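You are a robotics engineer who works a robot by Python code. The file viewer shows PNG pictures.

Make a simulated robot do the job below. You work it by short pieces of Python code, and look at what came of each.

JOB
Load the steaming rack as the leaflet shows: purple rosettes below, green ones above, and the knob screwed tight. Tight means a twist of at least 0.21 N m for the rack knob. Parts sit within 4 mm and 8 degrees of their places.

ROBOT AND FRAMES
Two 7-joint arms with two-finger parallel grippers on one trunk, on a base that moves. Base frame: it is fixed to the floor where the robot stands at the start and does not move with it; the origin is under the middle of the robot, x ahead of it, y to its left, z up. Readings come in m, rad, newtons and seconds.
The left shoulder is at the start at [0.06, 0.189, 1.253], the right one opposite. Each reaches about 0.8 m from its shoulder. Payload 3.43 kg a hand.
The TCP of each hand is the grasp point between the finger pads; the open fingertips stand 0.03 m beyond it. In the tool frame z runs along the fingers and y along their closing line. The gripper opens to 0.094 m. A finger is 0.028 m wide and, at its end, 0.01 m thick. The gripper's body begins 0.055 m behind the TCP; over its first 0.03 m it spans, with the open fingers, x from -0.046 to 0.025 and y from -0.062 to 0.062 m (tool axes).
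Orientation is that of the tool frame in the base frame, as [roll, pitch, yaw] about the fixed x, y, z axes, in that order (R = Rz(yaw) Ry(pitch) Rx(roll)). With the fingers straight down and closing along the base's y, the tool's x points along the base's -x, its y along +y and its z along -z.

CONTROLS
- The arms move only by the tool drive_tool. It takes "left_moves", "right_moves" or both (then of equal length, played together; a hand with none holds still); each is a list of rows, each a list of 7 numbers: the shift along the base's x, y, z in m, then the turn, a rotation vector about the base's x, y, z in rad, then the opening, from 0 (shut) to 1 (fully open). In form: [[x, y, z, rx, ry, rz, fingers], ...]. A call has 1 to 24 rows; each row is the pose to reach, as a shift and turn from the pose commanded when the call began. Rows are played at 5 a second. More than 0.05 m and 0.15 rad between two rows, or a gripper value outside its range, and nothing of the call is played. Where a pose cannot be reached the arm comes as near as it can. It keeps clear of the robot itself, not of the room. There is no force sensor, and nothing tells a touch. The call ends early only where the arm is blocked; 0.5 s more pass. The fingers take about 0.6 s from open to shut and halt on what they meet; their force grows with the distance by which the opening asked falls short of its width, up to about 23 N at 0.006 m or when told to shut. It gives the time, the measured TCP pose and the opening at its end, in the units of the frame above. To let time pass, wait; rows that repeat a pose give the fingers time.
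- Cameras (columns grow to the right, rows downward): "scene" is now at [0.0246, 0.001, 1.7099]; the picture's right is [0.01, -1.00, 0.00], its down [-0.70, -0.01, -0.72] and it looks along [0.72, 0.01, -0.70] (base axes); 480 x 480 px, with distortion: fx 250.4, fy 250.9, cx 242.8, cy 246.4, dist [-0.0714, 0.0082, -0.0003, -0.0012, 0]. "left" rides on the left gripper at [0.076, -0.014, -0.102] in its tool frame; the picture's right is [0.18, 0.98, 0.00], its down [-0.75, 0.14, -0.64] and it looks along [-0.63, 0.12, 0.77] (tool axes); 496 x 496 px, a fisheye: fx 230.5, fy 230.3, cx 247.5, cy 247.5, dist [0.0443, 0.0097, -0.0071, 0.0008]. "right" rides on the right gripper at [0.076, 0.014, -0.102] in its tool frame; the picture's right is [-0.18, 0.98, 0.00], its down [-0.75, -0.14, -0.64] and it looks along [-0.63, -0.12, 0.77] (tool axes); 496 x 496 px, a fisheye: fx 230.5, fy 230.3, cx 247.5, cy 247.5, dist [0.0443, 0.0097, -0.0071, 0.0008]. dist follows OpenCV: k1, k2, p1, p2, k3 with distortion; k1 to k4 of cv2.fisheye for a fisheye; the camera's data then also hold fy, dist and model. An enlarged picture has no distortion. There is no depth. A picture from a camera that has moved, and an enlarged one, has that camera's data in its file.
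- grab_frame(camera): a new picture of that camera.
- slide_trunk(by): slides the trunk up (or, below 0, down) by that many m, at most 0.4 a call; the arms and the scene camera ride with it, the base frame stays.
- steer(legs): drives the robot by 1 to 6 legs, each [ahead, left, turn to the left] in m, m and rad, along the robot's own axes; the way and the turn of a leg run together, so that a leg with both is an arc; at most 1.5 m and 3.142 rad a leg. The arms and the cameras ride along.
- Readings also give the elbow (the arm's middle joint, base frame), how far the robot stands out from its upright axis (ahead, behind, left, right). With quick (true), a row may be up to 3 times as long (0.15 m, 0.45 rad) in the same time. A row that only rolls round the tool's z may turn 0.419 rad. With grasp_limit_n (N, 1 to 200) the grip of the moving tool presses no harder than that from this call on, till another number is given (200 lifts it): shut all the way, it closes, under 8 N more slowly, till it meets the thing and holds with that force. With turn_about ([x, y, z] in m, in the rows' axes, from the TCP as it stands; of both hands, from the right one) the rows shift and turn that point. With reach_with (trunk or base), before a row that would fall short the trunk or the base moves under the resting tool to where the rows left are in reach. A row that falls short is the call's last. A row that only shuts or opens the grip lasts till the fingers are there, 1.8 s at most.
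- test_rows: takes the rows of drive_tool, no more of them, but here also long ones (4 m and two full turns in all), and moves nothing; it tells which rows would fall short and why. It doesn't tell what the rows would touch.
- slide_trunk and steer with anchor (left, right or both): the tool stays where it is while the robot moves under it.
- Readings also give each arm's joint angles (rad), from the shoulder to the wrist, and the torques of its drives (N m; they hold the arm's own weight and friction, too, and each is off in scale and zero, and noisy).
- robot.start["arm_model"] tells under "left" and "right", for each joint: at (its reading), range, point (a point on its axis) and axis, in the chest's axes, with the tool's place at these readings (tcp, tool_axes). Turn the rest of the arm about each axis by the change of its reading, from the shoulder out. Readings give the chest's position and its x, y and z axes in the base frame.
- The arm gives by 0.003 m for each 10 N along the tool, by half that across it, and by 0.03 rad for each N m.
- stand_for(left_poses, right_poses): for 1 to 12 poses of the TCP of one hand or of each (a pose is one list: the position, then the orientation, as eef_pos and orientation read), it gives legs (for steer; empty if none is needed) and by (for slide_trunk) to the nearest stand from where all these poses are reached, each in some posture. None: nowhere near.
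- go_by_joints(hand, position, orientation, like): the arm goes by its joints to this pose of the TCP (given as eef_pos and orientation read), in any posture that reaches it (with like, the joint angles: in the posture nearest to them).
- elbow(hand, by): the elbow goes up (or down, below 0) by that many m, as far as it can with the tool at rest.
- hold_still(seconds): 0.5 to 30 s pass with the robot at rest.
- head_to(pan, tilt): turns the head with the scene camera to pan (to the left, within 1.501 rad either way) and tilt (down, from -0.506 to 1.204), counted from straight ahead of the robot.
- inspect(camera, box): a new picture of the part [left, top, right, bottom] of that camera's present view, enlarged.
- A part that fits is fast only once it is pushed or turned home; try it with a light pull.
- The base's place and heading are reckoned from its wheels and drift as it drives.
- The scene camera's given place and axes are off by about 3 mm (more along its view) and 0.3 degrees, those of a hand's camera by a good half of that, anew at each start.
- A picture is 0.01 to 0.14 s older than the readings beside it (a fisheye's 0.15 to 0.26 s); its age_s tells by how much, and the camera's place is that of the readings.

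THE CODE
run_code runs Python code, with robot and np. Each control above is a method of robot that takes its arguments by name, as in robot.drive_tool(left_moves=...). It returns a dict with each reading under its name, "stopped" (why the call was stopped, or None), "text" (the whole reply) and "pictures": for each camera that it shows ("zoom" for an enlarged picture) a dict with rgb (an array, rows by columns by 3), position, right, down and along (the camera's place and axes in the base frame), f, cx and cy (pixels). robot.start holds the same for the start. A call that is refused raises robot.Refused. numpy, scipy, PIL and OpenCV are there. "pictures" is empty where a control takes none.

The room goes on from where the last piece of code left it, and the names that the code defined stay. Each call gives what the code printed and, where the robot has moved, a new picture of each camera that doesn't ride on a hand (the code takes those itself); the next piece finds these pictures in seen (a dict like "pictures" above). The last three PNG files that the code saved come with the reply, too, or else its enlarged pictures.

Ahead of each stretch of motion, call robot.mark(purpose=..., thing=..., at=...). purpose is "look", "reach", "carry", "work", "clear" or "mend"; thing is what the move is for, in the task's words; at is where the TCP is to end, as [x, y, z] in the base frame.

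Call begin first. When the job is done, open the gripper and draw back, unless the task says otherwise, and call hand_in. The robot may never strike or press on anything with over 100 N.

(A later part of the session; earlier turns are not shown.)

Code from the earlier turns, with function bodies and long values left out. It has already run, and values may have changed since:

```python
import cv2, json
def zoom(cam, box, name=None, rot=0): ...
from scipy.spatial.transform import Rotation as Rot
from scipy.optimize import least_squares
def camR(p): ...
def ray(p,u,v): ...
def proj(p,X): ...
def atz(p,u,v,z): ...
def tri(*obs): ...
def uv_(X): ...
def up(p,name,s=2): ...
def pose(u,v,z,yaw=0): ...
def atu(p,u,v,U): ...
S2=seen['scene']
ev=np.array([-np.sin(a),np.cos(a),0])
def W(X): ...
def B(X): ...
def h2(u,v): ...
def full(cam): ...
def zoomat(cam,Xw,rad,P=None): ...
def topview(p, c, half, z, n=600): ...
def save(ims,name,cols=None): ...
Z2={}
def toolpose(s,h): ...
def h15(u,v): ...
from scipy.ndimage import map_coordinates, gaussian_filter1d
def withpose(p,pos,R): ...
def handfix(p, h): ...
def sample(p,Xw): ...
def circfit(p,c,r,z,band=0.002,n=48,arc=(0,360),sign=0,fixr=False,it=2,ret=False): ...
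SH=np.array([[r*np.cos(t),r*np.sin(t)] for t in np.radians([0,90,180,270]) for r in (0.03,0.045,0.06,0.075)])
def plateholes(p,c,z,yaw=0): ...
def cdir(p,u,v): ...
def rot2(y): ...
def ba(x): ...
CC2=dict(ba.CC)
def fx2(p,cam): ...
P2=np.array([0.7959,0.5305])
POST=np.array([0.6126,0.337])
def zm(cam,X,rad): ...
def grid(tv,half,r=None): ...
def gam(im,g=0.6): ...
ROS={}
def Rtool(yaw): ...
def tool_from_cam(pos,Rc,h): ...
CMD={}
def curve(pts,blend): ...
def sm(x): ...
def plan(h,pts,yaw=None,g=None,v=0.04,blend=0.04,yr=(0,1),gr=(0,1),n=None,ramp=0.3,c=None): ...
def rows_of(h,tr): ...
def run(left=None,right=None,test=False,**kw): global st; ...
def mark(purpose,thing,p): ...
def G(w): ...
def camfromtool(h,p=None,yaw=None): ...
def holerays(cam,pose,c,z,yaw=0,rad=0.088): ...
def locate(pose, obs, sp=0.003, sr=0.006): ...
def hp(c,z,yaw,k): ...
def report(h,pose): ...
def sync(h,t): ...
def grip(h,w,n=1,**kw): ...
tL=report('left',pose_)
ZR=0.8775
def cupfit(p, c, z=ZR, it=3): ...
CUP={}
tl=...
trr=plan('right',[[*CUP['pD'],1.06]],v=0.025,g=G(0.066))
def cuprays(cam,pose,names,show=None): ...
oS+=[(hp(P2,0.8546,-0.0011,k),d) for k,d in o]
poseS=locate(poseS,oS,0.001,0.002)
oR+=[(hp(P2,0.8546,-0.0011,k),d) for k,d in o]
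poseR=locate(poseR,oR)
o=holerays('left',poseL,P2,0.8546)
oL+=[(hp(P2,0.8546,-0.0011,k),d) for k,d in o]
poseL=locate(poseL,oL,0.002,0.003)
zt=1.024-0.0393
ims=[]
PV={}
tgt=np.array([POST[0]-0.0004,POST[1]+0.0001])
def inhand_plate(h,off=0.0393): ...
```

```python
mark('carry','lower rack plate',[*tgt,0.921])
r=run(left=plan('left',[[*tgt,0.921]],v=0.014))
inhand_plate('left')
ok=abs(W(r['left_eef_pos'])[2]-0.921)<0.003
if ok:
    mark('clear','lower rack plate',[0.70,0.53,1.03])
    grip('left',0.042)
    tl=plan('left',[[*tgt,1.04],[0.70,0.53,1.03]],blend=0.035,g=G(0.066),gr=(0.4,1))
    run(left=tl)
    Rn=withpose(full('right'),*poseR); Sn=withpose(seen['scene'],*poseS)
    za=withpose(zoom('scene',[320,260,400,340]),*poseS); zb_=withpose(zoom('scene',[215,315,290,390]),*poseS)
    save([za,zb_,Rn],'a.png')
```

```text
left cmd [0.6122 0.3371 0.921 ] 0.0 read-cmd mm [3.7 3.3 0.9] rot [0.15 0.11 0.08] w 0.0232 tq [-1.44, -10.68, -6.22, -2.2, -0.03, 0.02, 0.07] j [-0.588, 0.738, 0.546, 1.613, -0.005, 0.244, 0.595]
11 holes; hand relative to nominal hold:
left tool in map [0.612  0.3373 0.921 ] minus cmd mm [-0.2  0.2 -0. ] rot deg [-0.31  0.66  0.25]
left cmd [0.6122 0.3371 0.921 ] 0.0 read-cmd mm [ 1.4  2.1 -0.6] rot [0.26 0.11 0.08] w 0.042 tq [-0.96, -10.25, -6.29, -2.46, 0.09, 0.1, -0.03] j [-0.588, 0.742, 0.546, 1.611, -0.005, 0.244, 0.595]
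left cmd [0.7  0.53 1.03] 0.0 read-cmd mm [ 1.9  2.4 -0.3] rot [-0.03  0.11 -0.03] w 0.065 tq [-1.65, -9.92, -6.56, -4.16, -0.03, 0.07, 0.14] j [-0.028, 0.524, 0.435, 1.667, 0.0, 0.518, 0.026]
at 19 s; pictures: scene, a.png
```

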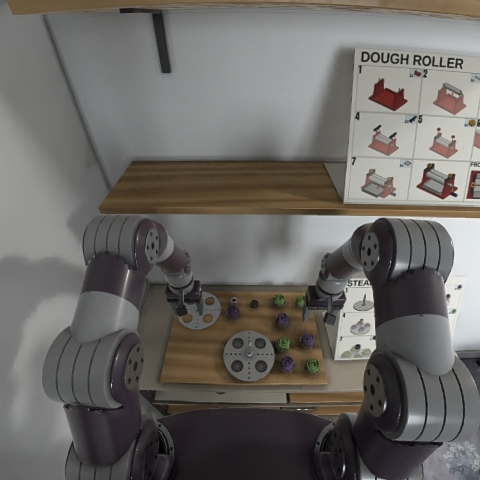

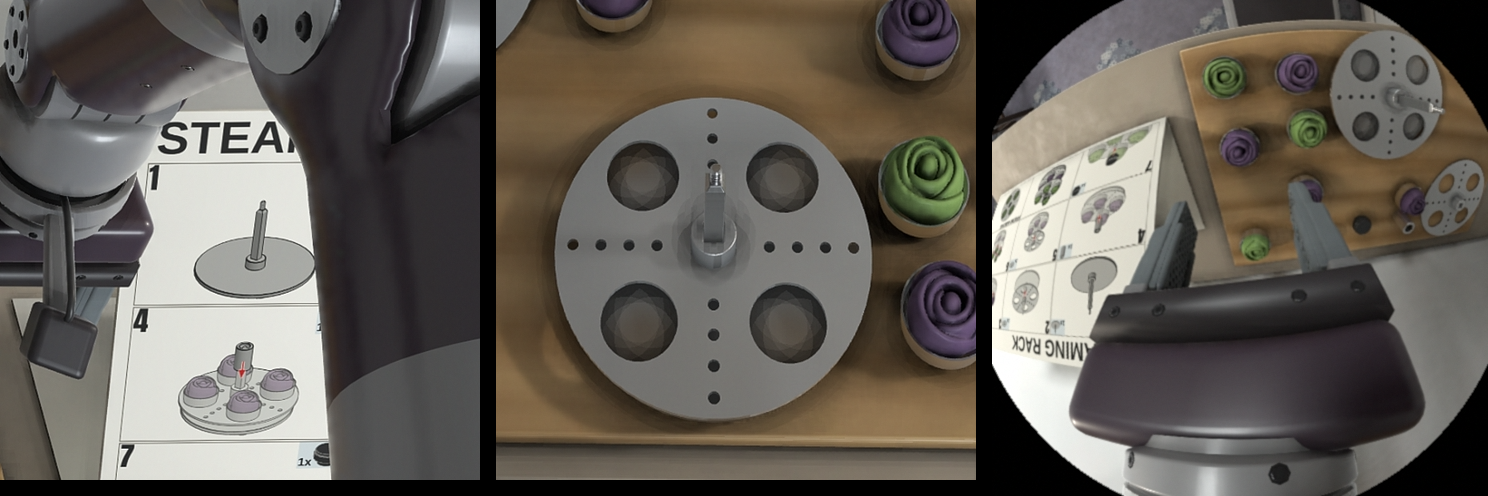

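```python
def fitplate(views,c,z,yaw=0,tilt=False):
    obs=[]
    for cam,po in views:
        o=holerays(cam,po,c,z,yaw); print(cam,len(o),end='; '); obs+=[(po[0],po[1]@d,k) for k,d in o]
    def f(x):
        R=Rot.from_rotvec([x[4],x[5],x[3]]).as_matrix()
        return np.r_[np.concatenate([np.cross(B(x[:3]+R@np.r_[SH[k],0])-t,d) for t,d,k in obs])/0.0002,x[4:]/(0.05 if tilt else 1e-4)]
    s=least_squares(f,np.r_[c[:2],z,yaw,0,0],x_scale=1e-3,loss='soft_l1'); print('plate',s.x[:3],'yaw,tilt deg',np.degrees(s.x[3:]),'rms',np.sqrt(np.mean(s.fun**2))*0.2); return s.x
poseL=camfromtool('left'); oL=cuprays('left',poseL,['pA','pB'])
o=holerays('left',poseL,P2,0.8546); print(len(o)); oL+=[(hp(P2,0.8546,-0.0011,k),d) for k,d in o]
poseL=locate(poseL,oL,0.002,0.003); print(locate.rms); tL=report('left',poseL)
x=fitplate([('scene',poseS),('right',poseR),('left',poseL)],POST,0.8805,tilt=True)
for v_ in [('scene',poseS),('right',poseR),('left',poseL)]: fitplate([v_],POST,0.8805)
PL1=x
print('leaflet BL',W(atz(Rn,1165-992,117,0.843)),'back',W(atz(Rn,1209-992,230,0.840)))
def atv(p,u,v,V):
    o,d=ray(p,u,v); return W(o+d*(V-o@ev)/(d@ev))
for V in [0.045,0.05,0.055]: print(V,atv(za,147,112,V),atv(za,100,478,V))
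CUP['gD']=ROS['gD'][:2]; p=withpose(zoomat('right',[*CUP['gD'],ZR],0.038,Rn),*poseR); CUP['gD'],sc=cupfit(p,CUP['gD']); print(CUP['gD'],sc)
save([grid(topview(p,CUP['gD'],0.035,ZR,300),0.035,0.025)],'a.png')
```

```text
left pA [0.6 1.5] 6.5;  left pB [0.3 3.8] 5.9;
13
0.03710058702838436
left tool in map [0.6989 0.5303 1.0305] minus cmd mm [-1.1  0.3  0.5] rot deg [-0.39  0.15  0.01]
scene 15; right 13; left 9; plate [0.6132 0.3364 0.8775] yaw,tilt deg [-0.0385  0.0152 -0.0197] rms 0.21256908636871175
scene 15; plate [0.613  0.3366 0.878 ] yaw,tilt deg [-0.0471  0.     -0.    ] rms 0.030480254984763422
right 13; plate [0.6135 0.3369 0.8765] yaw,tilt deg [-0.0743  0.0001  0.    ] rms 0.02602011495217605
left 9; plate [0.6127 0.3368 0.8786] yaw,tilt deg [ 0.0012 -0.      0.0001] rms 0.08930444907068702
leaflet BL [0.6059 0.043  0.843 ] back [0.8012 0.0547 0.84  ]
0.045 [0.7501 0.045  1.1077] [0.6407 0.045  0.9031]
0.05 [0.7424 0.05   1.1174] [0.6348 0.05   0.9161]
0.055 [0.7346 0.055  1.127 ] [0.6288 0.055  0.9291]
[0.821  0.1303] 6.1742353
at 19 s; pictures: a.png
```

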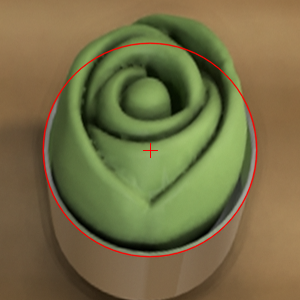

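```python
sync('left',tL)
tR=report('right',poseR); sync('right',tR)
cuprays('right',poseR,['pD'])
ZG=0.8955
mark('reach','purple rosette',[*CUP['pD'],ZG])
run(right=plan('right',[[*CUP['pD'],ZG]],v=0.035,ramp=0.4))
def lookcup(h,c,z=ZR):
    po=camfromtool(h); p=withpose(zoomat(h,[c[0],c[1],z],0.04,withpose(full(h),*po)),*po); return p
p=lookcup('right',CUP['pD']); c,sc=cupfit(p,CUP['pD']); print((c-CUP['pD'])*1000,sc)
i1=grid(topview(p,c,0.04,ZR,496),0.04,0.025)
if np.abs(c-CUP['pD']).max()<0.003:
    grip('right',0,grasp_limit_n=10)
p2=lookcup('right',CUP['pD'])
save([i1,p,p2],'a.png')
```

```text
right tool in map [0.6623 0.1347 1.0592] minus cmd mm [-0.2 -0.9 -0.8] rot deg [-0.09  0.19 -0.02]
  right pD [-0.3 -1.2] 8.6;
right cmd [0.6625 0.1356 0.8955] 0.0 read-cmd mm [ 0.5  2.  -0.4] rot [0.03 0.29 0.08] w 0.0654 tq [-0.29, -11.99, -7.13, -2.06, -0.05, -0.07, 0.02] j [0.08, 0.709, 0.733, 1.492, -0.005, 0.209, -0.077]
[-0.4 -1.1] 4.9802575
right cmd [0.6625 0.1356 0.8955] 0.0 read-cmd mm [0.7 2.1 0.1] rot [0.03 0.17 0.08] w 0.0486 tq [-0.6, -11.55, -7.65, -2.65, -0.13, -0.04, 0.01] j [0.08, 0.707, 0.733, 1.494, -0.002, 0.208, -0.08]
at 23 s; pictures: scene, a.png
```

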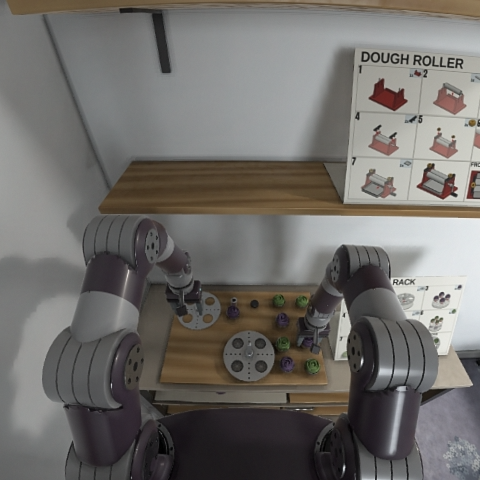

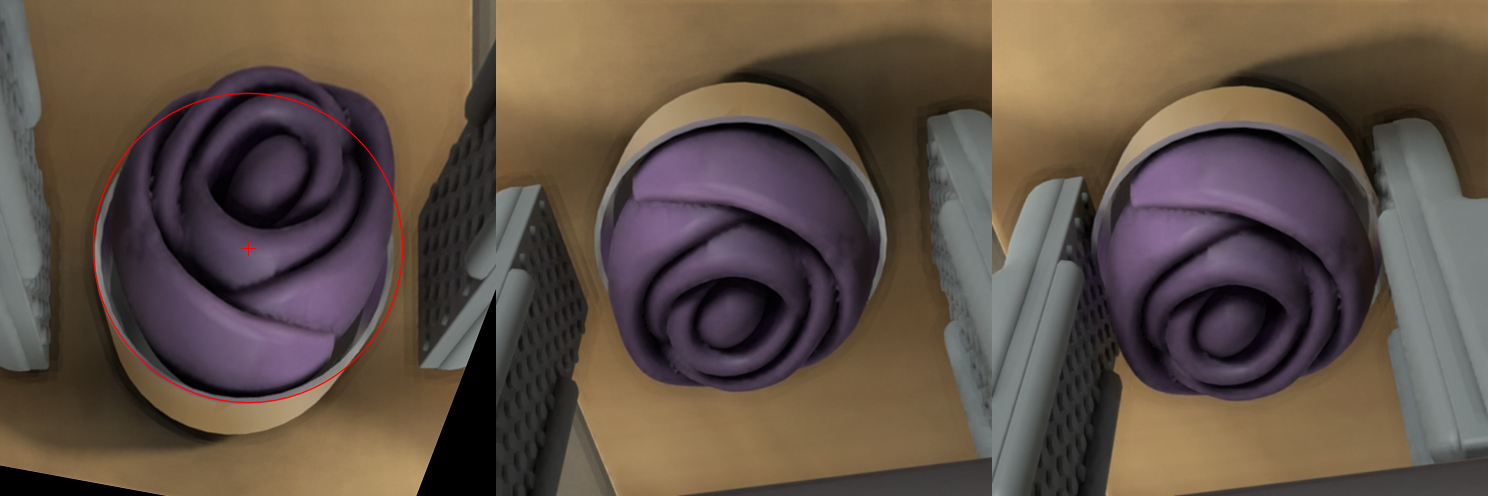

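```python
RH=0.0545
def hole(name,pl):
    t={'BL':45,'FL':135,'FR':225,'BR':315}[name]; t=np.radians(t)+pl[3]
    return pl[:2]+RH*np.array([np.cos(t),np.sin(t)])
PL1=np.array([0.613,0.3367,0.8778,-0.0008])
H=hole('FL',PL1); print(H)
mark('carry','purple rosette',[*H,0.913])
trr=plan('right',[[*CUP['pD'],1.035],[*H,1.035],[*H,0.936]],yaw=np.radians(-45),yr=(0.25,0.8),blend=[0.09,0.04],v=0.045)
run(right=trr,test=True)
r=run(right=trr)
pR=lookcup('right',H,0.918)
pL=withpose(zoomat('left',[*H,0.91],0.05,withpose(full('left'),*poseL)),*poseL)
save([full('right'),pR,pL],'a.png')
```

```text
[0.5745 0.3753]
14 rows; every row is in reach
right cmd [0.5745 0.3753 0.936 ] -45.0 read-cmd mm [-0.7  1.9  0. ] rot [-0.15 -0.1   0.1 ] w 0.0486 tq [0.08, -10.77, -7.55, -2.78, -0.15, 0.06, 0.05] j [-0.67, 0.548, 0.742, 1.625, -0.016, 0.225, 1.473]
at 27 s; pictures: scene, a.png
```

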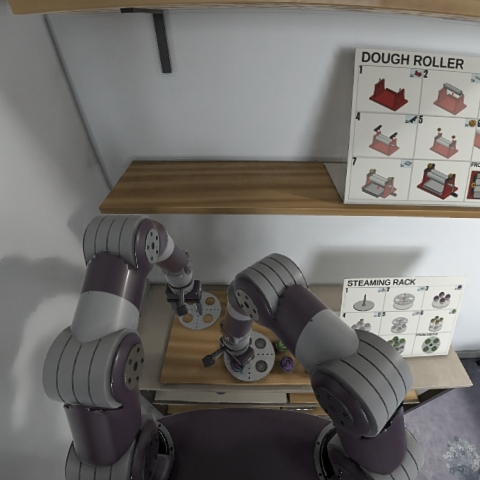

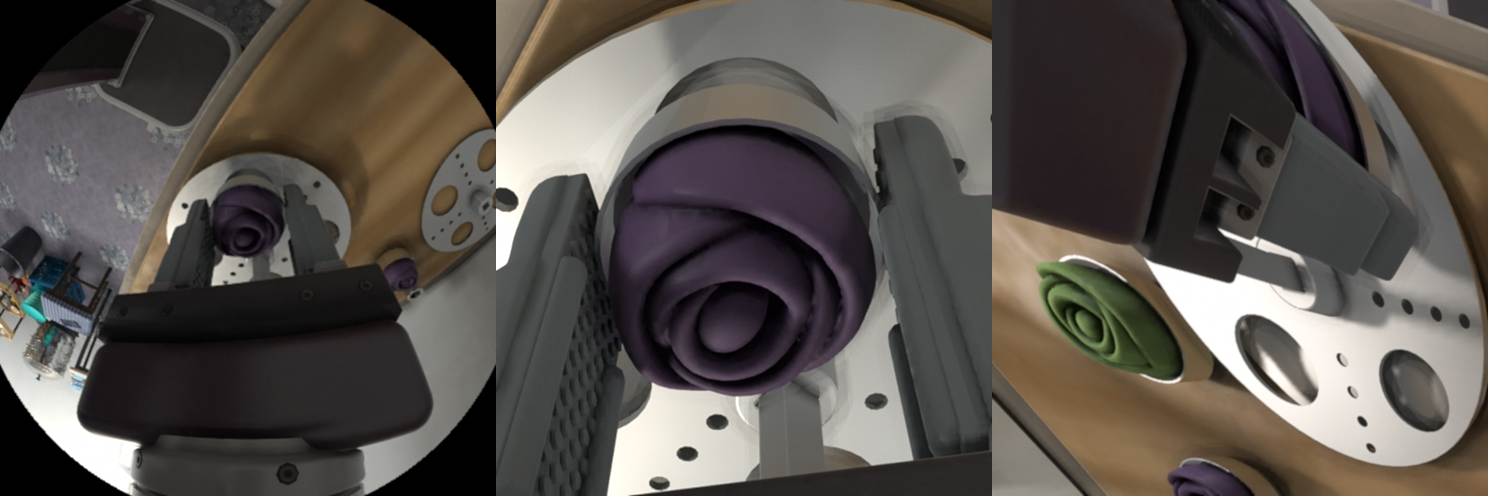

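```python
def loc_on_plate(h,pl,extra=True):
    po=camfromtool(h); o=holerays(h,po,pl[:2],pl[2],pl[3]); obs=[(hp(pl,pl[2],pl[3],k),d) for k,d in o]
    p=holerays.p; print(len(o),'holes',end=' ')
    po2=locate(po,obs,0.003,0.004); print('rms',round(locate.rms,3)); t=report(h,po2)
    return po2,t,grid(topview(withpose(p,*po2),pl[:2],0.1,pl[2],496),0.1,0.0845)
po,t,im=loc_on_plate('right',PL1)
p=withpose(pR,*po)
ang=np.degrees(CMD['right']['yaw'])+180
ims=[im]
for dz in [-0.018,-0.0345]:
    z=t[2]+dz
    r_=circfit(p,t[:2],0.0246,z,band=0.002,arc=(ang-(75 if dz>-0.02 else 55),ang+(75 if dz>-0.02 else 55)),fixr=False); print(dz,r_,(r_[0]-H)*1000)
    ims.append(grid(topview(p,t[:2],0.035,z,496),0.035,0.0246))
ims.append(grid(topview(p,H,0.035,PL1[2],496),0.035,0.02))
save(ims,'a.png',2)
```

```text
4 holes rms 0.018
right tool in map [0.5731 0.3762 0.9373] minus cmd mm [-1.4  0.9  1.3] rot deg [ 0.    0.03 -0.06]
-0.018 (array([0.5734, 0.3749]), np.float64(0.024779883986749685), np.float64(0.6041666666666666)) [-1.0888 -0.3495]
-0.0345 (array([0.575 , 0.3756]), np.float64(0.025134990316591114), np.float64(0.5833333333333334)) [0.4666 0.3361]
at 27 s; pictures: a.png
```

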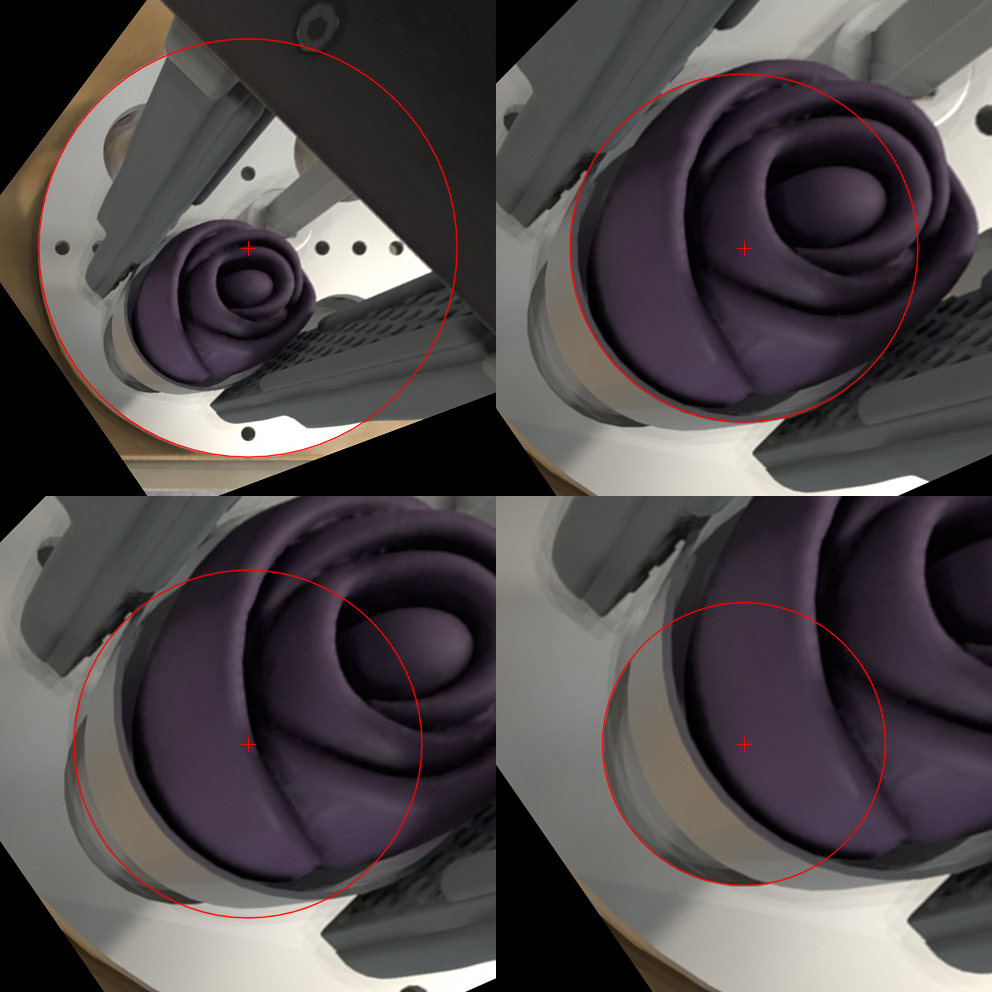

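```python
sync('right',t)
off=np.array([0.0006,-0.0009])   # cup minus tool
T=H-off
def handbox(h):
    po=camfromtool(h); P=withpose(full(h),*po); c=proj(P,B(CMD[h]['p']+[0,0,-0.012]))[0]
    return [int(c[0]-50),int(c[1]-50),int(c[0]+50),int(c[1]+50)]
BOX={h:handbox(h) for h in ['left','right']}; print(BOX)
def shift(a_,b_):
    A=cv2.cvtColor(a_['rgb'],cv2.COLOR_RGB2GRAY).astype(np.float32); Bq=cv2.cvtColor(b_['rgb'],cv2.COLOR_RGB2GRAY).astype(np.float32)
    hpf=lambda x: cv2.GaussianBlur(np.log(x+10),(0,0),1.5)-cv2.GaussianBlur(np.log(x+10),(0,0),8)
    m=cv2.matchTemplate(hpf(Bq),hpf(A)[190:350,170:330],cv2.TM_CCOEFF_NORMED); _,mx,_,l=cv2.minMaxLoc(m)
    return (l[0]-170,l[1]-190,round(mx,2))
b0=zoom('right',BOX['right'])
run(right=plan('right',[[*T,0.9122]],v=0.01))
b1=zoom('right',BOX['right']); print(shift(b0,b1))
po,t,im=loc_on_plate('right',PL1)
save([b0,b1,im],'a.png')
```

```text
{'left': [198, 172, 298, 272], 'right': [198, 175, 298, 275]}
right cmd [0.5739 0.3762 0.9122] -45.0 read-cmd mm [2.1 1.8 0.2] rot [-0.15 -0.1   0.1 ] w 0.0486 tq [0.73, -10.62, -6.93, -2.0, -0.03, -0.01, 0.0] j [-0.67, 0.628, 0.756, 1.569, -0.019, 0.188, 1.475]
(0, -3, 0.95)
1 holes rms 0.004
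right tool in map [0.5752 0.3751 0.9132] minus cmd mm [ 1.3 -1.1  1. ] rot deg [-0.02 -0.02 -0.  ]
at 28 s; pictures: scene, a.png
```

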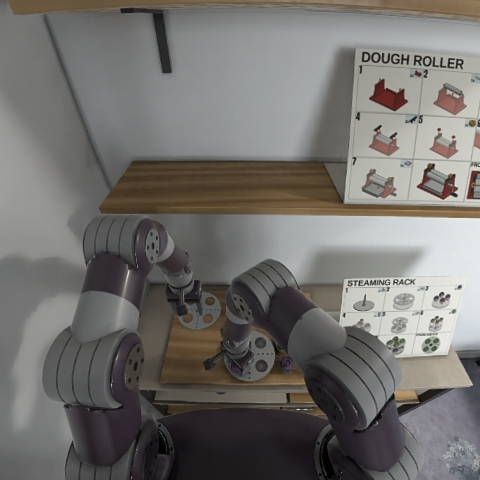

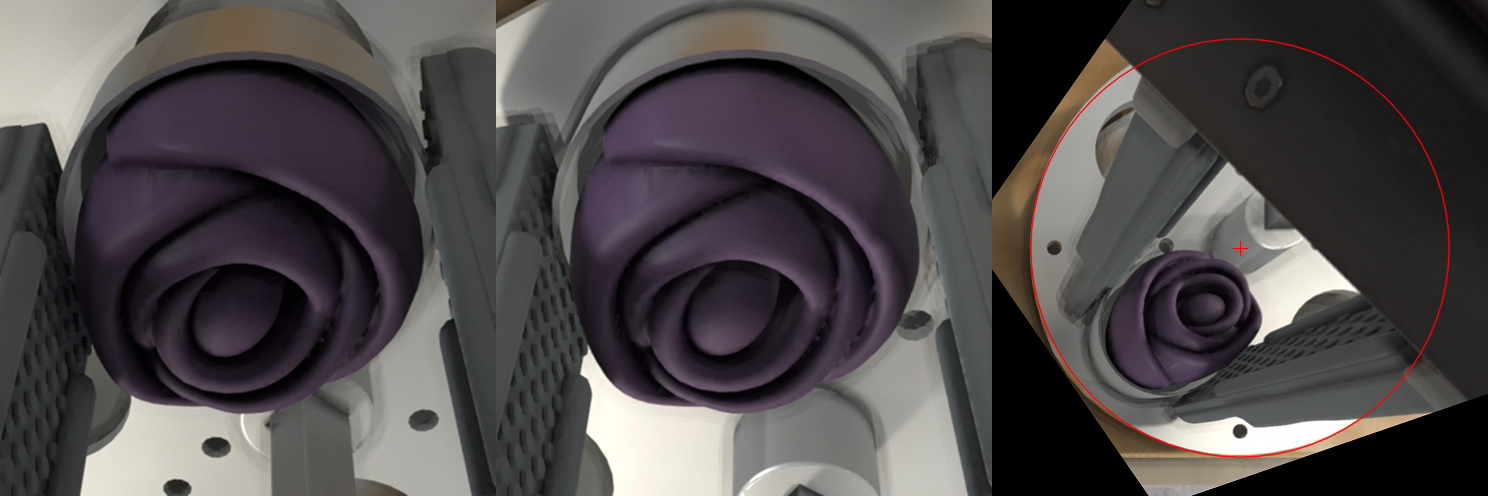

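```python
mark('clear','purple rosette',[*T,1.0])
grip('right',0.062)
b2=zoom('right',BOX['right']); print(shift(b1,b2))
mark('reach','purple rosette',[*CUP['pB'],ZG])
trr=plan('right',[[*T,1.03],[*CUP['pB'],1.03],[*CUP['pB'],0.945]],blend=[0.03,0.07],v=0.045,g=G(0.066),gr=(0.3,0.8))
run(right=trr,test=True)
run(right=trr)
p=lookcup('right',CUP['pB']); c,sc=cupfit(p,CUP['pB']); print((c-CUP['pB'])*1000,sc)
ims=[b2,grid(topview(p,c,0.04,ZR,496),0.04,0.025)]
for cam,po in [('scene',poseS),('left',poseL)]:
    q=withpose(zoomat(cam,[*H,0.895],0.04,withpose(full(cam),*po)),*po); ims+=[q,grid(topview(q,H,0.04,0.8935,496),0.04,0.0246)]
save(ims,'a.png',3)
```

```text
right cmd [0.5739 0.3762 0.9122] -45.0 read-cmd mm [ 1.6 -0.9 -2.2] rot [-0.06 -0.02  0.1 ] w 0.0618 tq [-0.24, -11.26, -7.29, -2.2, -0.06, -0.02, 0.04] j [-0.668, 0.63, 0.756, 1.569, -0.017, 0.187, 1.473]
(1, 7, 0.97)
12 rows; every row is in reach
right cmd [0.7421 0.2143 0.945 ] -45.0 read-cmd mm [ 2.6 -0.6 -0.8] rot [-0.02  0.43  0.1 ] w 0.066 tq [-0.2, -13.66, -8.61, -3.57, -0.07, -0.05, 0.03] j [-0.11, 0.791, 0.539, 1.299, 0.0, 0.518, 0.894]
[-0.9  3.2] 6.2402563
at 31 s; pictures: scene, a.png
```

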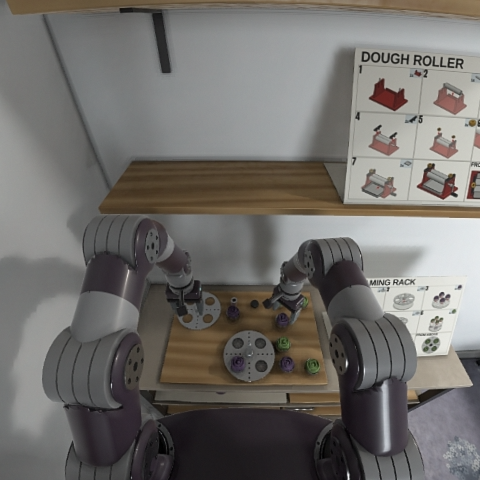

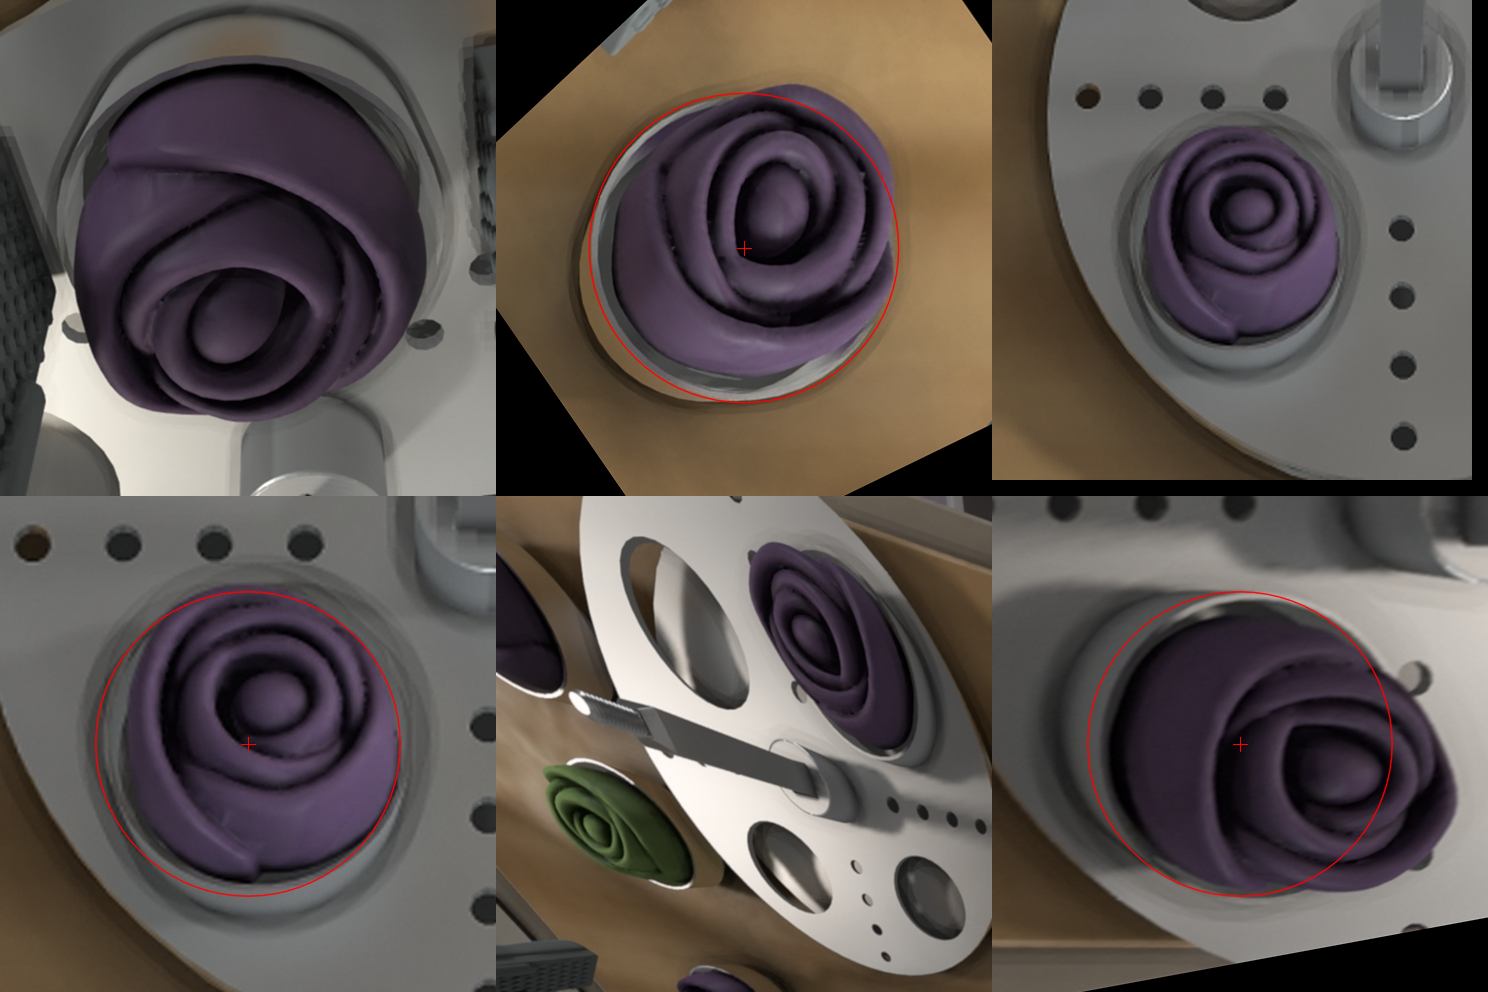

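```python
def pick(h,n):
    p=lookcup(h,CUP[n]); c,sc=cupfit(p,CUP[n]); d=c-CUP[n]; print('cup offset mm',d*1000,round(float(sc),1))
    assert sc>4.5 and np.abs(d).max()<0.006
    sync(h,CMD[h]['p']-np.r_[d,0])
    run(**{h:plan(h,[[*CUP[n],CMD[h]['p'][2]-0.015],[*CUP[n],ZG]],v=0.02,blend=0.012)})
    r=grip(h,0,grasp_limit_n=10)
    assert 0.046<r[h+'_gripper_width']<0.051
def cup_in_hand(h,po,t):
    p=withpose(zoomat(h,t+[0,0,-0.018],0.04,withpose(full(h),*po)),*po)
    ang=np.degrees(CMD[h]['yaw'])+180
    r_=circfit(p,t[:2],0.0246,t[2]-0.018,band=0.003,arc=(ang-75,ang+75),fixr=True,it=3)
    print('cup minus tool mm',(r_[0]-t[:2])*1000,'inl',r_[2])
    return r_[0]-t[:2],grid(topview(p,r_[0],0.035,t[2]-0.018,496),0.035,0.0246),p
pick('right','pB')
H=hole('BR',PL1)
mark('carry','purple rosette',[*H,0.914])
trr=plan('right',[[*CUP['pB'],0.985],[*H,0.985],[*H,0.94]],blend=[0.04,0.03],v=0.04)
run(right=trr)
po,t,im=loc_on_plate('right',PL1)
off,im2,p=cup_in_hand('right',po,t)
save([im,im2,grid(topview(p,H,0.035,PL1[2],496),0.035,0.02)],'a.png')
```

```text
cup offset mm [-0.9  3.2] 6.2
right cmd [0.7421 0.2143 0.8955] -45.0 read-cmd mm [1.5 3.1 0.2] rot [-0.11  0.35  0.1 ] w 0.066 tq [0.3, -13.77, -8.35, -3.39, 0.0, -0.1, 0.01] j [-0.117, 0.925, 0.548, 1.215, 0.0, 0.459, 0.902]
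right cmd [0.7421 0.2143 0.8955] -45.0 read-cmd mm [1.1 3.4 0.5] rot [-0.06  0.23  0.05] w 0.0482 tq [-0.36, -13.27, -8.63, -3.89, -0.02, 0.05, 0.0] j [-0.119, 0.922, 0.55, 1.218, -0.002, 0.456, 0.906]
right cmd [0.6515 0.2981 0.94  ] -45.0 read-cmd mm [ 0.2  2.8 -1.1] rot [-0.06  0.23  0.05] w 0.0482 tq [-0.22, -11.65, -7.82, -2.7, -0.08, 0.0, 0.03] j [-0.374, 0.613, 0.684, 1.534, 0.002, 0.312, 1.159]
13 holes rms 0.036
right tool in map [0.6504 0.2988 0.9399] minus cmd mm [-1.1  0.6 -0.1] rot deg [-0.02  0.06 -0.32]
cup minus tool mm [ 0.5104 -1.6641] inl 0.7083333333333334
at 36 s; pictures: scene, a.png
```

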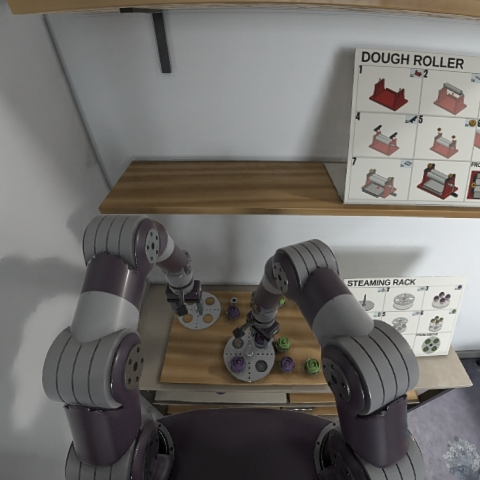

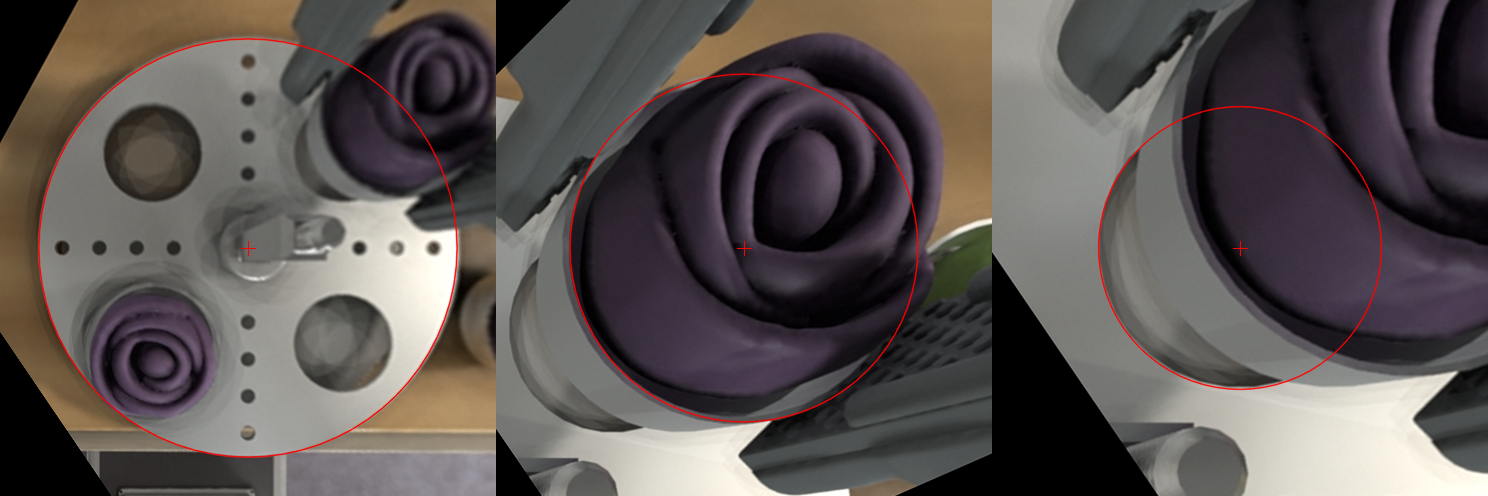

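```python
def seat(h,H,t,off,z):
    sync(h,t); T=H-0.7*off
    b0=zoom(h,BOX[h])
    run(**{h:plan(h,[[*T,t[2]-0.012],[*T,z]],v=0.011,blend=0.008)})
    b1=zoom(h,BOX[h]); s=shift(b0,b1); print('shift in hand',s)
    return T,b0,b1,s
def hold(h,n): c=CMD[h]; return [(c['p'],c['yaw'],c['g'])]*n
T,b0,b1,s=seat('right',H,t,off,0.9137)
assert max(abs(s[0]),abs(s[1]))<12
mark('clear','purple rosette',[*T,0.98])
grip('right',0.062); b2=zoom('right',BOX['right']); print(shift(b1,b2))
mark('reach','purple rosette',[*CUP['pC'],ZG])
trr=plan('right',[[*T,1.0],[*CUP['pC'],1.0],[*CUP['pC'],0.945]],blend=[0.035,0.04],yaw=np.radians(45),yr=(0.2,0.95),g=G(0.066),gr=(0.3,0.8),ramp=0.15)
tl=plan('left',[[*CUP['pA'],1.02],[*CUP['pA'],0.95]],blend=0.06,yaw=np.radians(45),yr=(0,0.85),v=0.03)
tl=hold('left',max(0,len(trr)-len(tl)))+tl
run(left=tl,right=trr,test=True)
run(left=tl,right=trr)
ims=[b1,b2]
for h,n in [('right','pC'),('left','pA')]:
    p=lookcup(h,CUP[n]); c,sc=cupfit(p,CUP[n]); print((c-CUP[n])*1000,sc); ims.append(grid(topview(p,c,0.04,ZR,496),0.04,0.025))
save(ims+[full('left'),full('right')],'a.png',3)
```

```text
right cmd [0.6511 0.2993 0.9137] -45.0 read-cmd mm [2.  2.8 0.1] rot [-0.06  0.23  0.05] w 0.0482 tq [-0.18, -11.99, -7.68, -2.58, -0.12, -0.04, 0.03] j [-0.375, 0.691, 0.693, 1.48, 0.002, 0.279, 1.161]
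shift in hand (0, 0, 0.99)
right cmd [0.6511 0.2993 0.9137] -45.0 read-cmd mm [ 1.8  2.6 -0.4] rot [0.02 0.31 0.05] w 0.0622 tq [-0.24, -11.76, -7.69, -2.6, -0.08, -0.01, 0.07] j [-0.374, 0.693, 0.693, 1.478, 0.002, 0.278, 1.159]
(1, 1, 0.96)
17 rows; every row is in reach
left cmd [0.7715 0.3963 0.95  ] 45.0 read-cmd mm [4.3 2.9 0. ] rot [ 0.06 -0.11 -0.28] w 0.065 tq [-1.11, -12.5, -7.95, -5.04, 0.03, 0.07, 0.1] j [-0.302, 0.988, 0.312, 1.187, -0.003, 0.653, 1.084]
right cmd [0.5819 0.2145 0.945 ] 45.0 read-cmd mm [ 2.3  2.6 -1.4] rot [-0.02  0.23 -0.16] w 0.0661 tq [-0.29, -9.12, -6.65, -1.55, -0.09, 0.04, 0.03] j [-0.185, 0.405, 0.836, 1.822, 0.012, 0.08, -0.609]
[0.   0.85] 6.2960186
[-1.55  0.65] 7.1316576
at 42 s; pictures: scene, a.png
```

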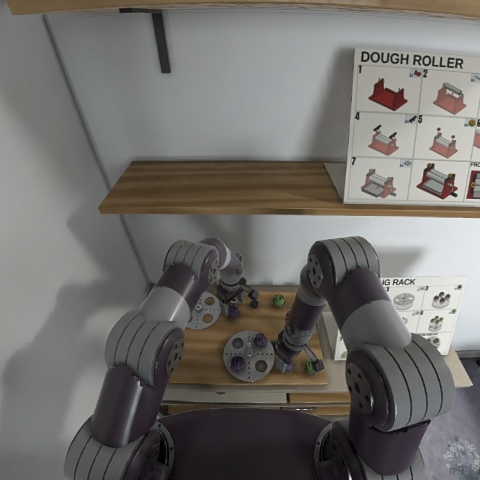

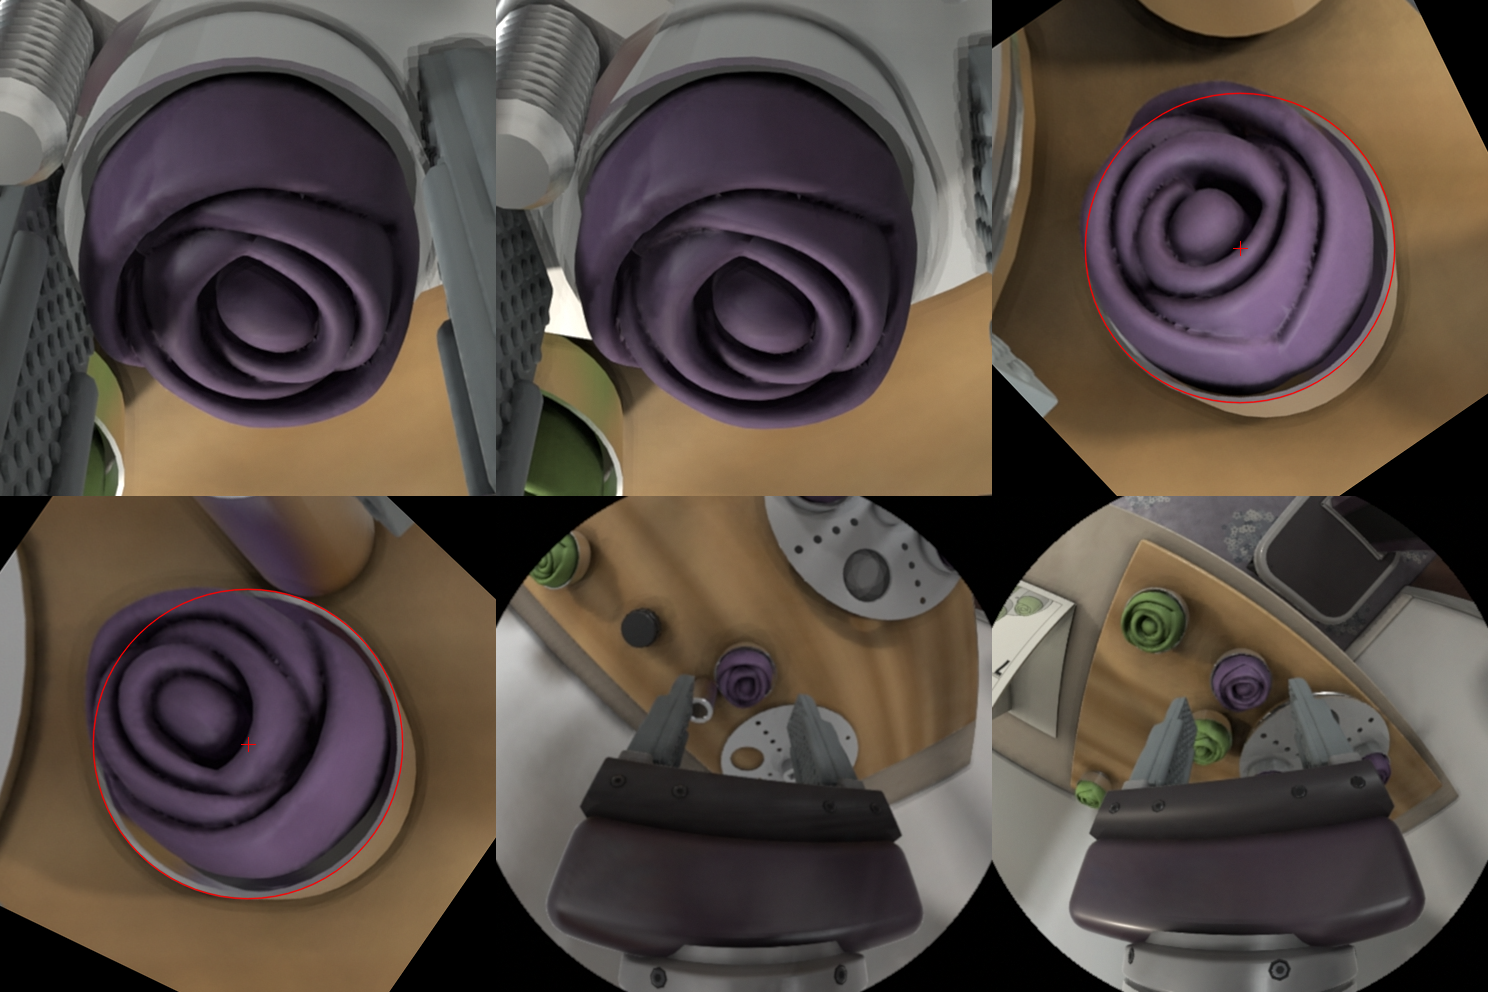

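```python
po=camfromtool('left')
obs=[(hp(P2,0.8546,-0.0011,k),d) for k,d in holerays('left',po,P2,0.8546)]; print(len(obs))
obs+=[(hp(PL1,PL1[2],PL1[3],k),d) for k,d in holerays('left',po,PL1[:2],PL1[2])]; print(len(obs))
poL=locate(po,obs); print(locate.rms); tL=report('left',poL)
def zp(cam,po,X,rad): return withpose(zoomat(cam,X,rad,withpose(full(cam),*po)),*po)
SP=np.array([0.8175,0.394]); KN=np.array([0.8169,0.3143])
vs=[zp('left',poL,[*SP,0.875],0.03),zp('scene',poseS,[*SP,0.875],0.03)]
vk=[zp('left',poL,[*KN,0.862],0.025),zp('scene',poseS,[*KN,0.862],0.025)]
save([grid(topview(p,SP,0.025,0.889,496),0.025,[0.012,0.0075]) for p in vs]+[vs[0]]+[gam(grid(topview(p,KN,0.025,0.870,496),0.025,[0.015])) for p in vk]+[gam(vk[0]['rgb'])],'a.png',3)
```

```text
6
13
0.09164165061717011
left tool in map [0.7719 0.3958 0.9502] minus cmd mm [ 0.3 -0.5  0.2] rot deg [ 0.03 -0.65 -0.26]
at 42 s; pictures: a.png
```

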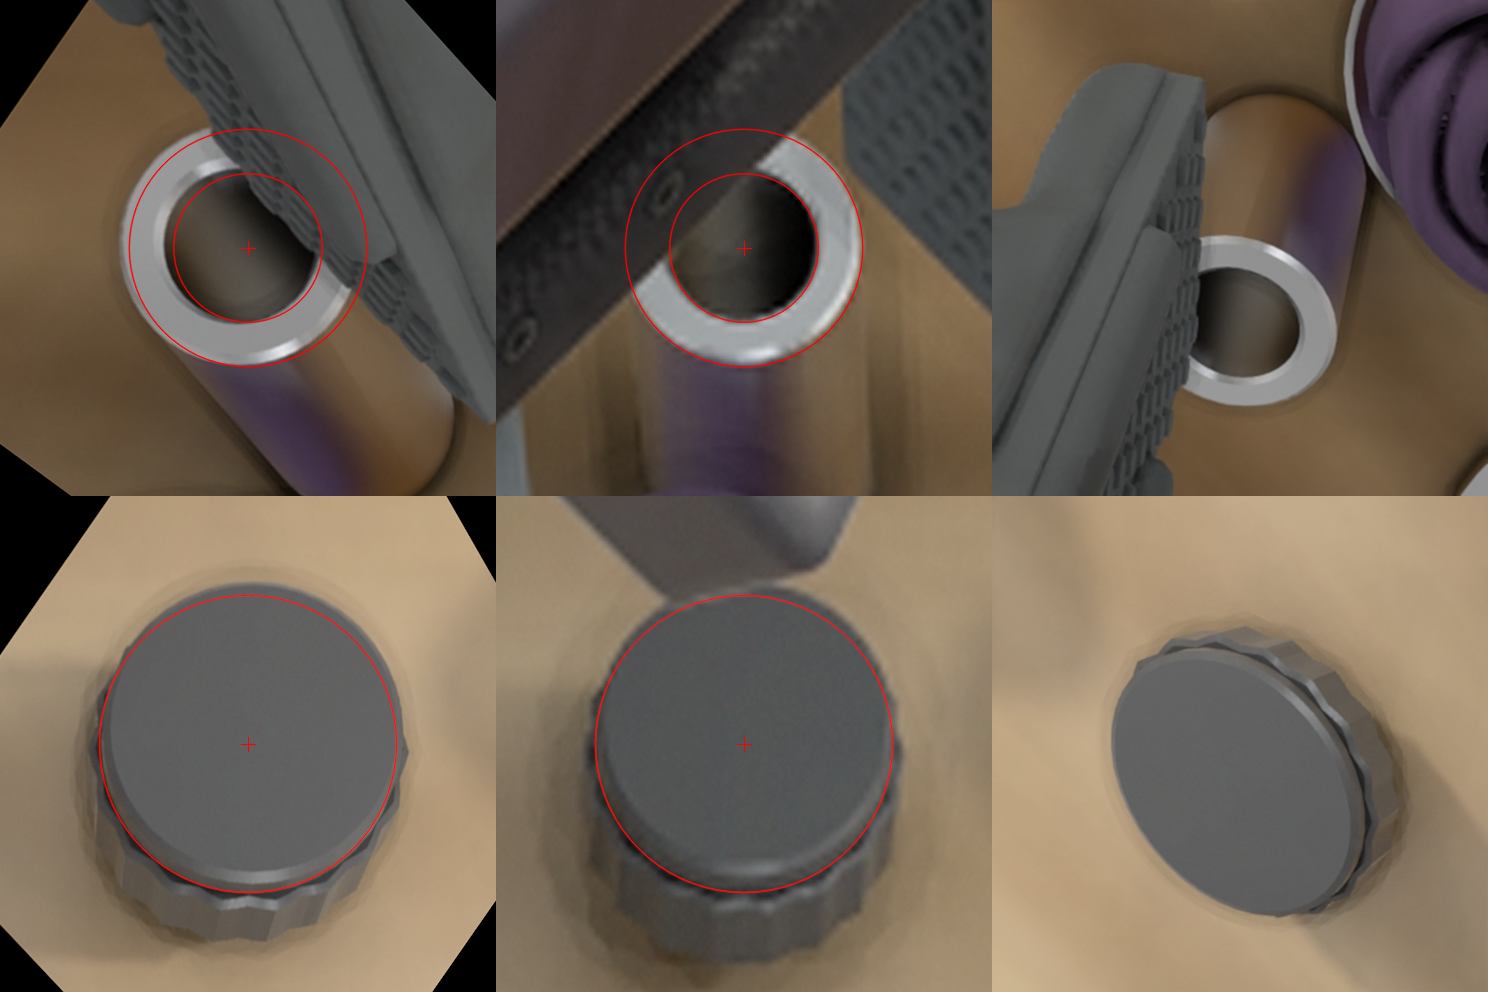

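```python
SP=np.array([0.8168,0.394]); KN=np.array([0.8175,0.314])
trs={}
for h,n in [('right','pC'),('left','pA')]:
    p=lookcup(h,CUP[n]); c,sc=cupfit(p,CUP[n]); d=c-CUP[n]; sync(h,CMD[h]['p']-np.r_[d,0])
    g_=CUP[n]+(np.array([-0.0007,-0.0007]) if h=='left' else 0)
    trs[h]=plan(h,[[*g_,CMD[h]['p'][2]-0.015],[*g_,ZG]],v=0.02,blend=0.012,n=5)
mark('reach','purple rosettes',[*CUP['pC'],ZG])
run(**trs)
r=run(**{h:[(CMD[h]['p'],CMD[h]['yaw'],0)] for h in trs},grasp_limit_n=10)
assert 0.046<r['left_gripper_width']<0.051 and 0.046<r['right_gripper_width']<0.051
H=hole('FR',PL1)
mark('carry','purple rosette',[*H,0.914])
run(right=plan('right',[[*CUP['pC'],0.965],[*H,0.965],[*H,0.94]],blend=[0.025,0.02],v=0.03))
po,t,im=loc_on_plate('right',PL1)
off,im2,p=cup_in_hand('right',po,t)
save([im,im2,grid(topview(p,H,0.035,PL1[2],496),0.035,0.02),full('left'),full('right')],'a.png',3)
```

```text
left cmd [0.7708 0.3956 0.8955] 45.0 read-cmd mm [ 1.1  3.7 -1.3] rot [0.15 0.06 0.24] w 0.065 tq [-1.19, -11.99, -7.35, -4.76, 0.07, 0.05, 0.11] j [-0.304, 1.096, 0.272, 1.169, -0.003, 0.602, 1.096]
right cmd [0.5819 0.2145 0.8955] 45.0 read-cmd mm [1.9 5.5 0.5] rot [-0.02  0.23 -0.16] w 0.0661 tq [-0.08, -8.69, -6.46, -2.13, 0.0, -0.03, -0.04] j [-0.188, 0.452, 0.946, 1.693, 0.017, 0.052, -0.611]
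left cmd [0.7708 0.3956 0.8955] 45.0 read-cmd mm [ 1.   3.1 -0.9] rot [-0.18  0.39  0.13] w 0.0487 tq [-1.32, -12.54, -7.32, -5.33, 0.12, 0.05, 0.05] j [-0.304, 1.1, 0.271, 1.168, 0.003, 0.609, 1.087]
right cmd [0.5819 0.2145 0.8955] 45.0 read-cmd mm [3.1 3.7 0.1] rot [-0.02  0.06 -0.16] w 0.0489 tq [-0.88, -8.05, -6.36, -1.18, 0.04, 0.04, -0.04] j [-0.188, 0.452, 0.946, 1.691, 0.028, 0.051, -0.62]
right cmd [0.5744 0.2982 0.94  ] 45.0 read-cmd mm [4.2 5.6 0.7] rot [ 0.06  0.15 -0.16] w 0.0489 tq [0.46, -9.59, -7.26, -1.86, 0.04, -0.05, -0.03] j [-0.469, 0.356, 0.857, 1.74, 0.012, 0.188, -0.325]
6 holes rms 0.063
right tool in map [0.5745 0.2995 0.9423] minus cmd mm [0.1 1.3 2.3] rot deg [ 0.03  0.18 -0.5 ]
cup minus tool mm [ 0.0809 -0.6334] inl 0.7083333333333334
at 47 s; pictures: scene, a.png
```

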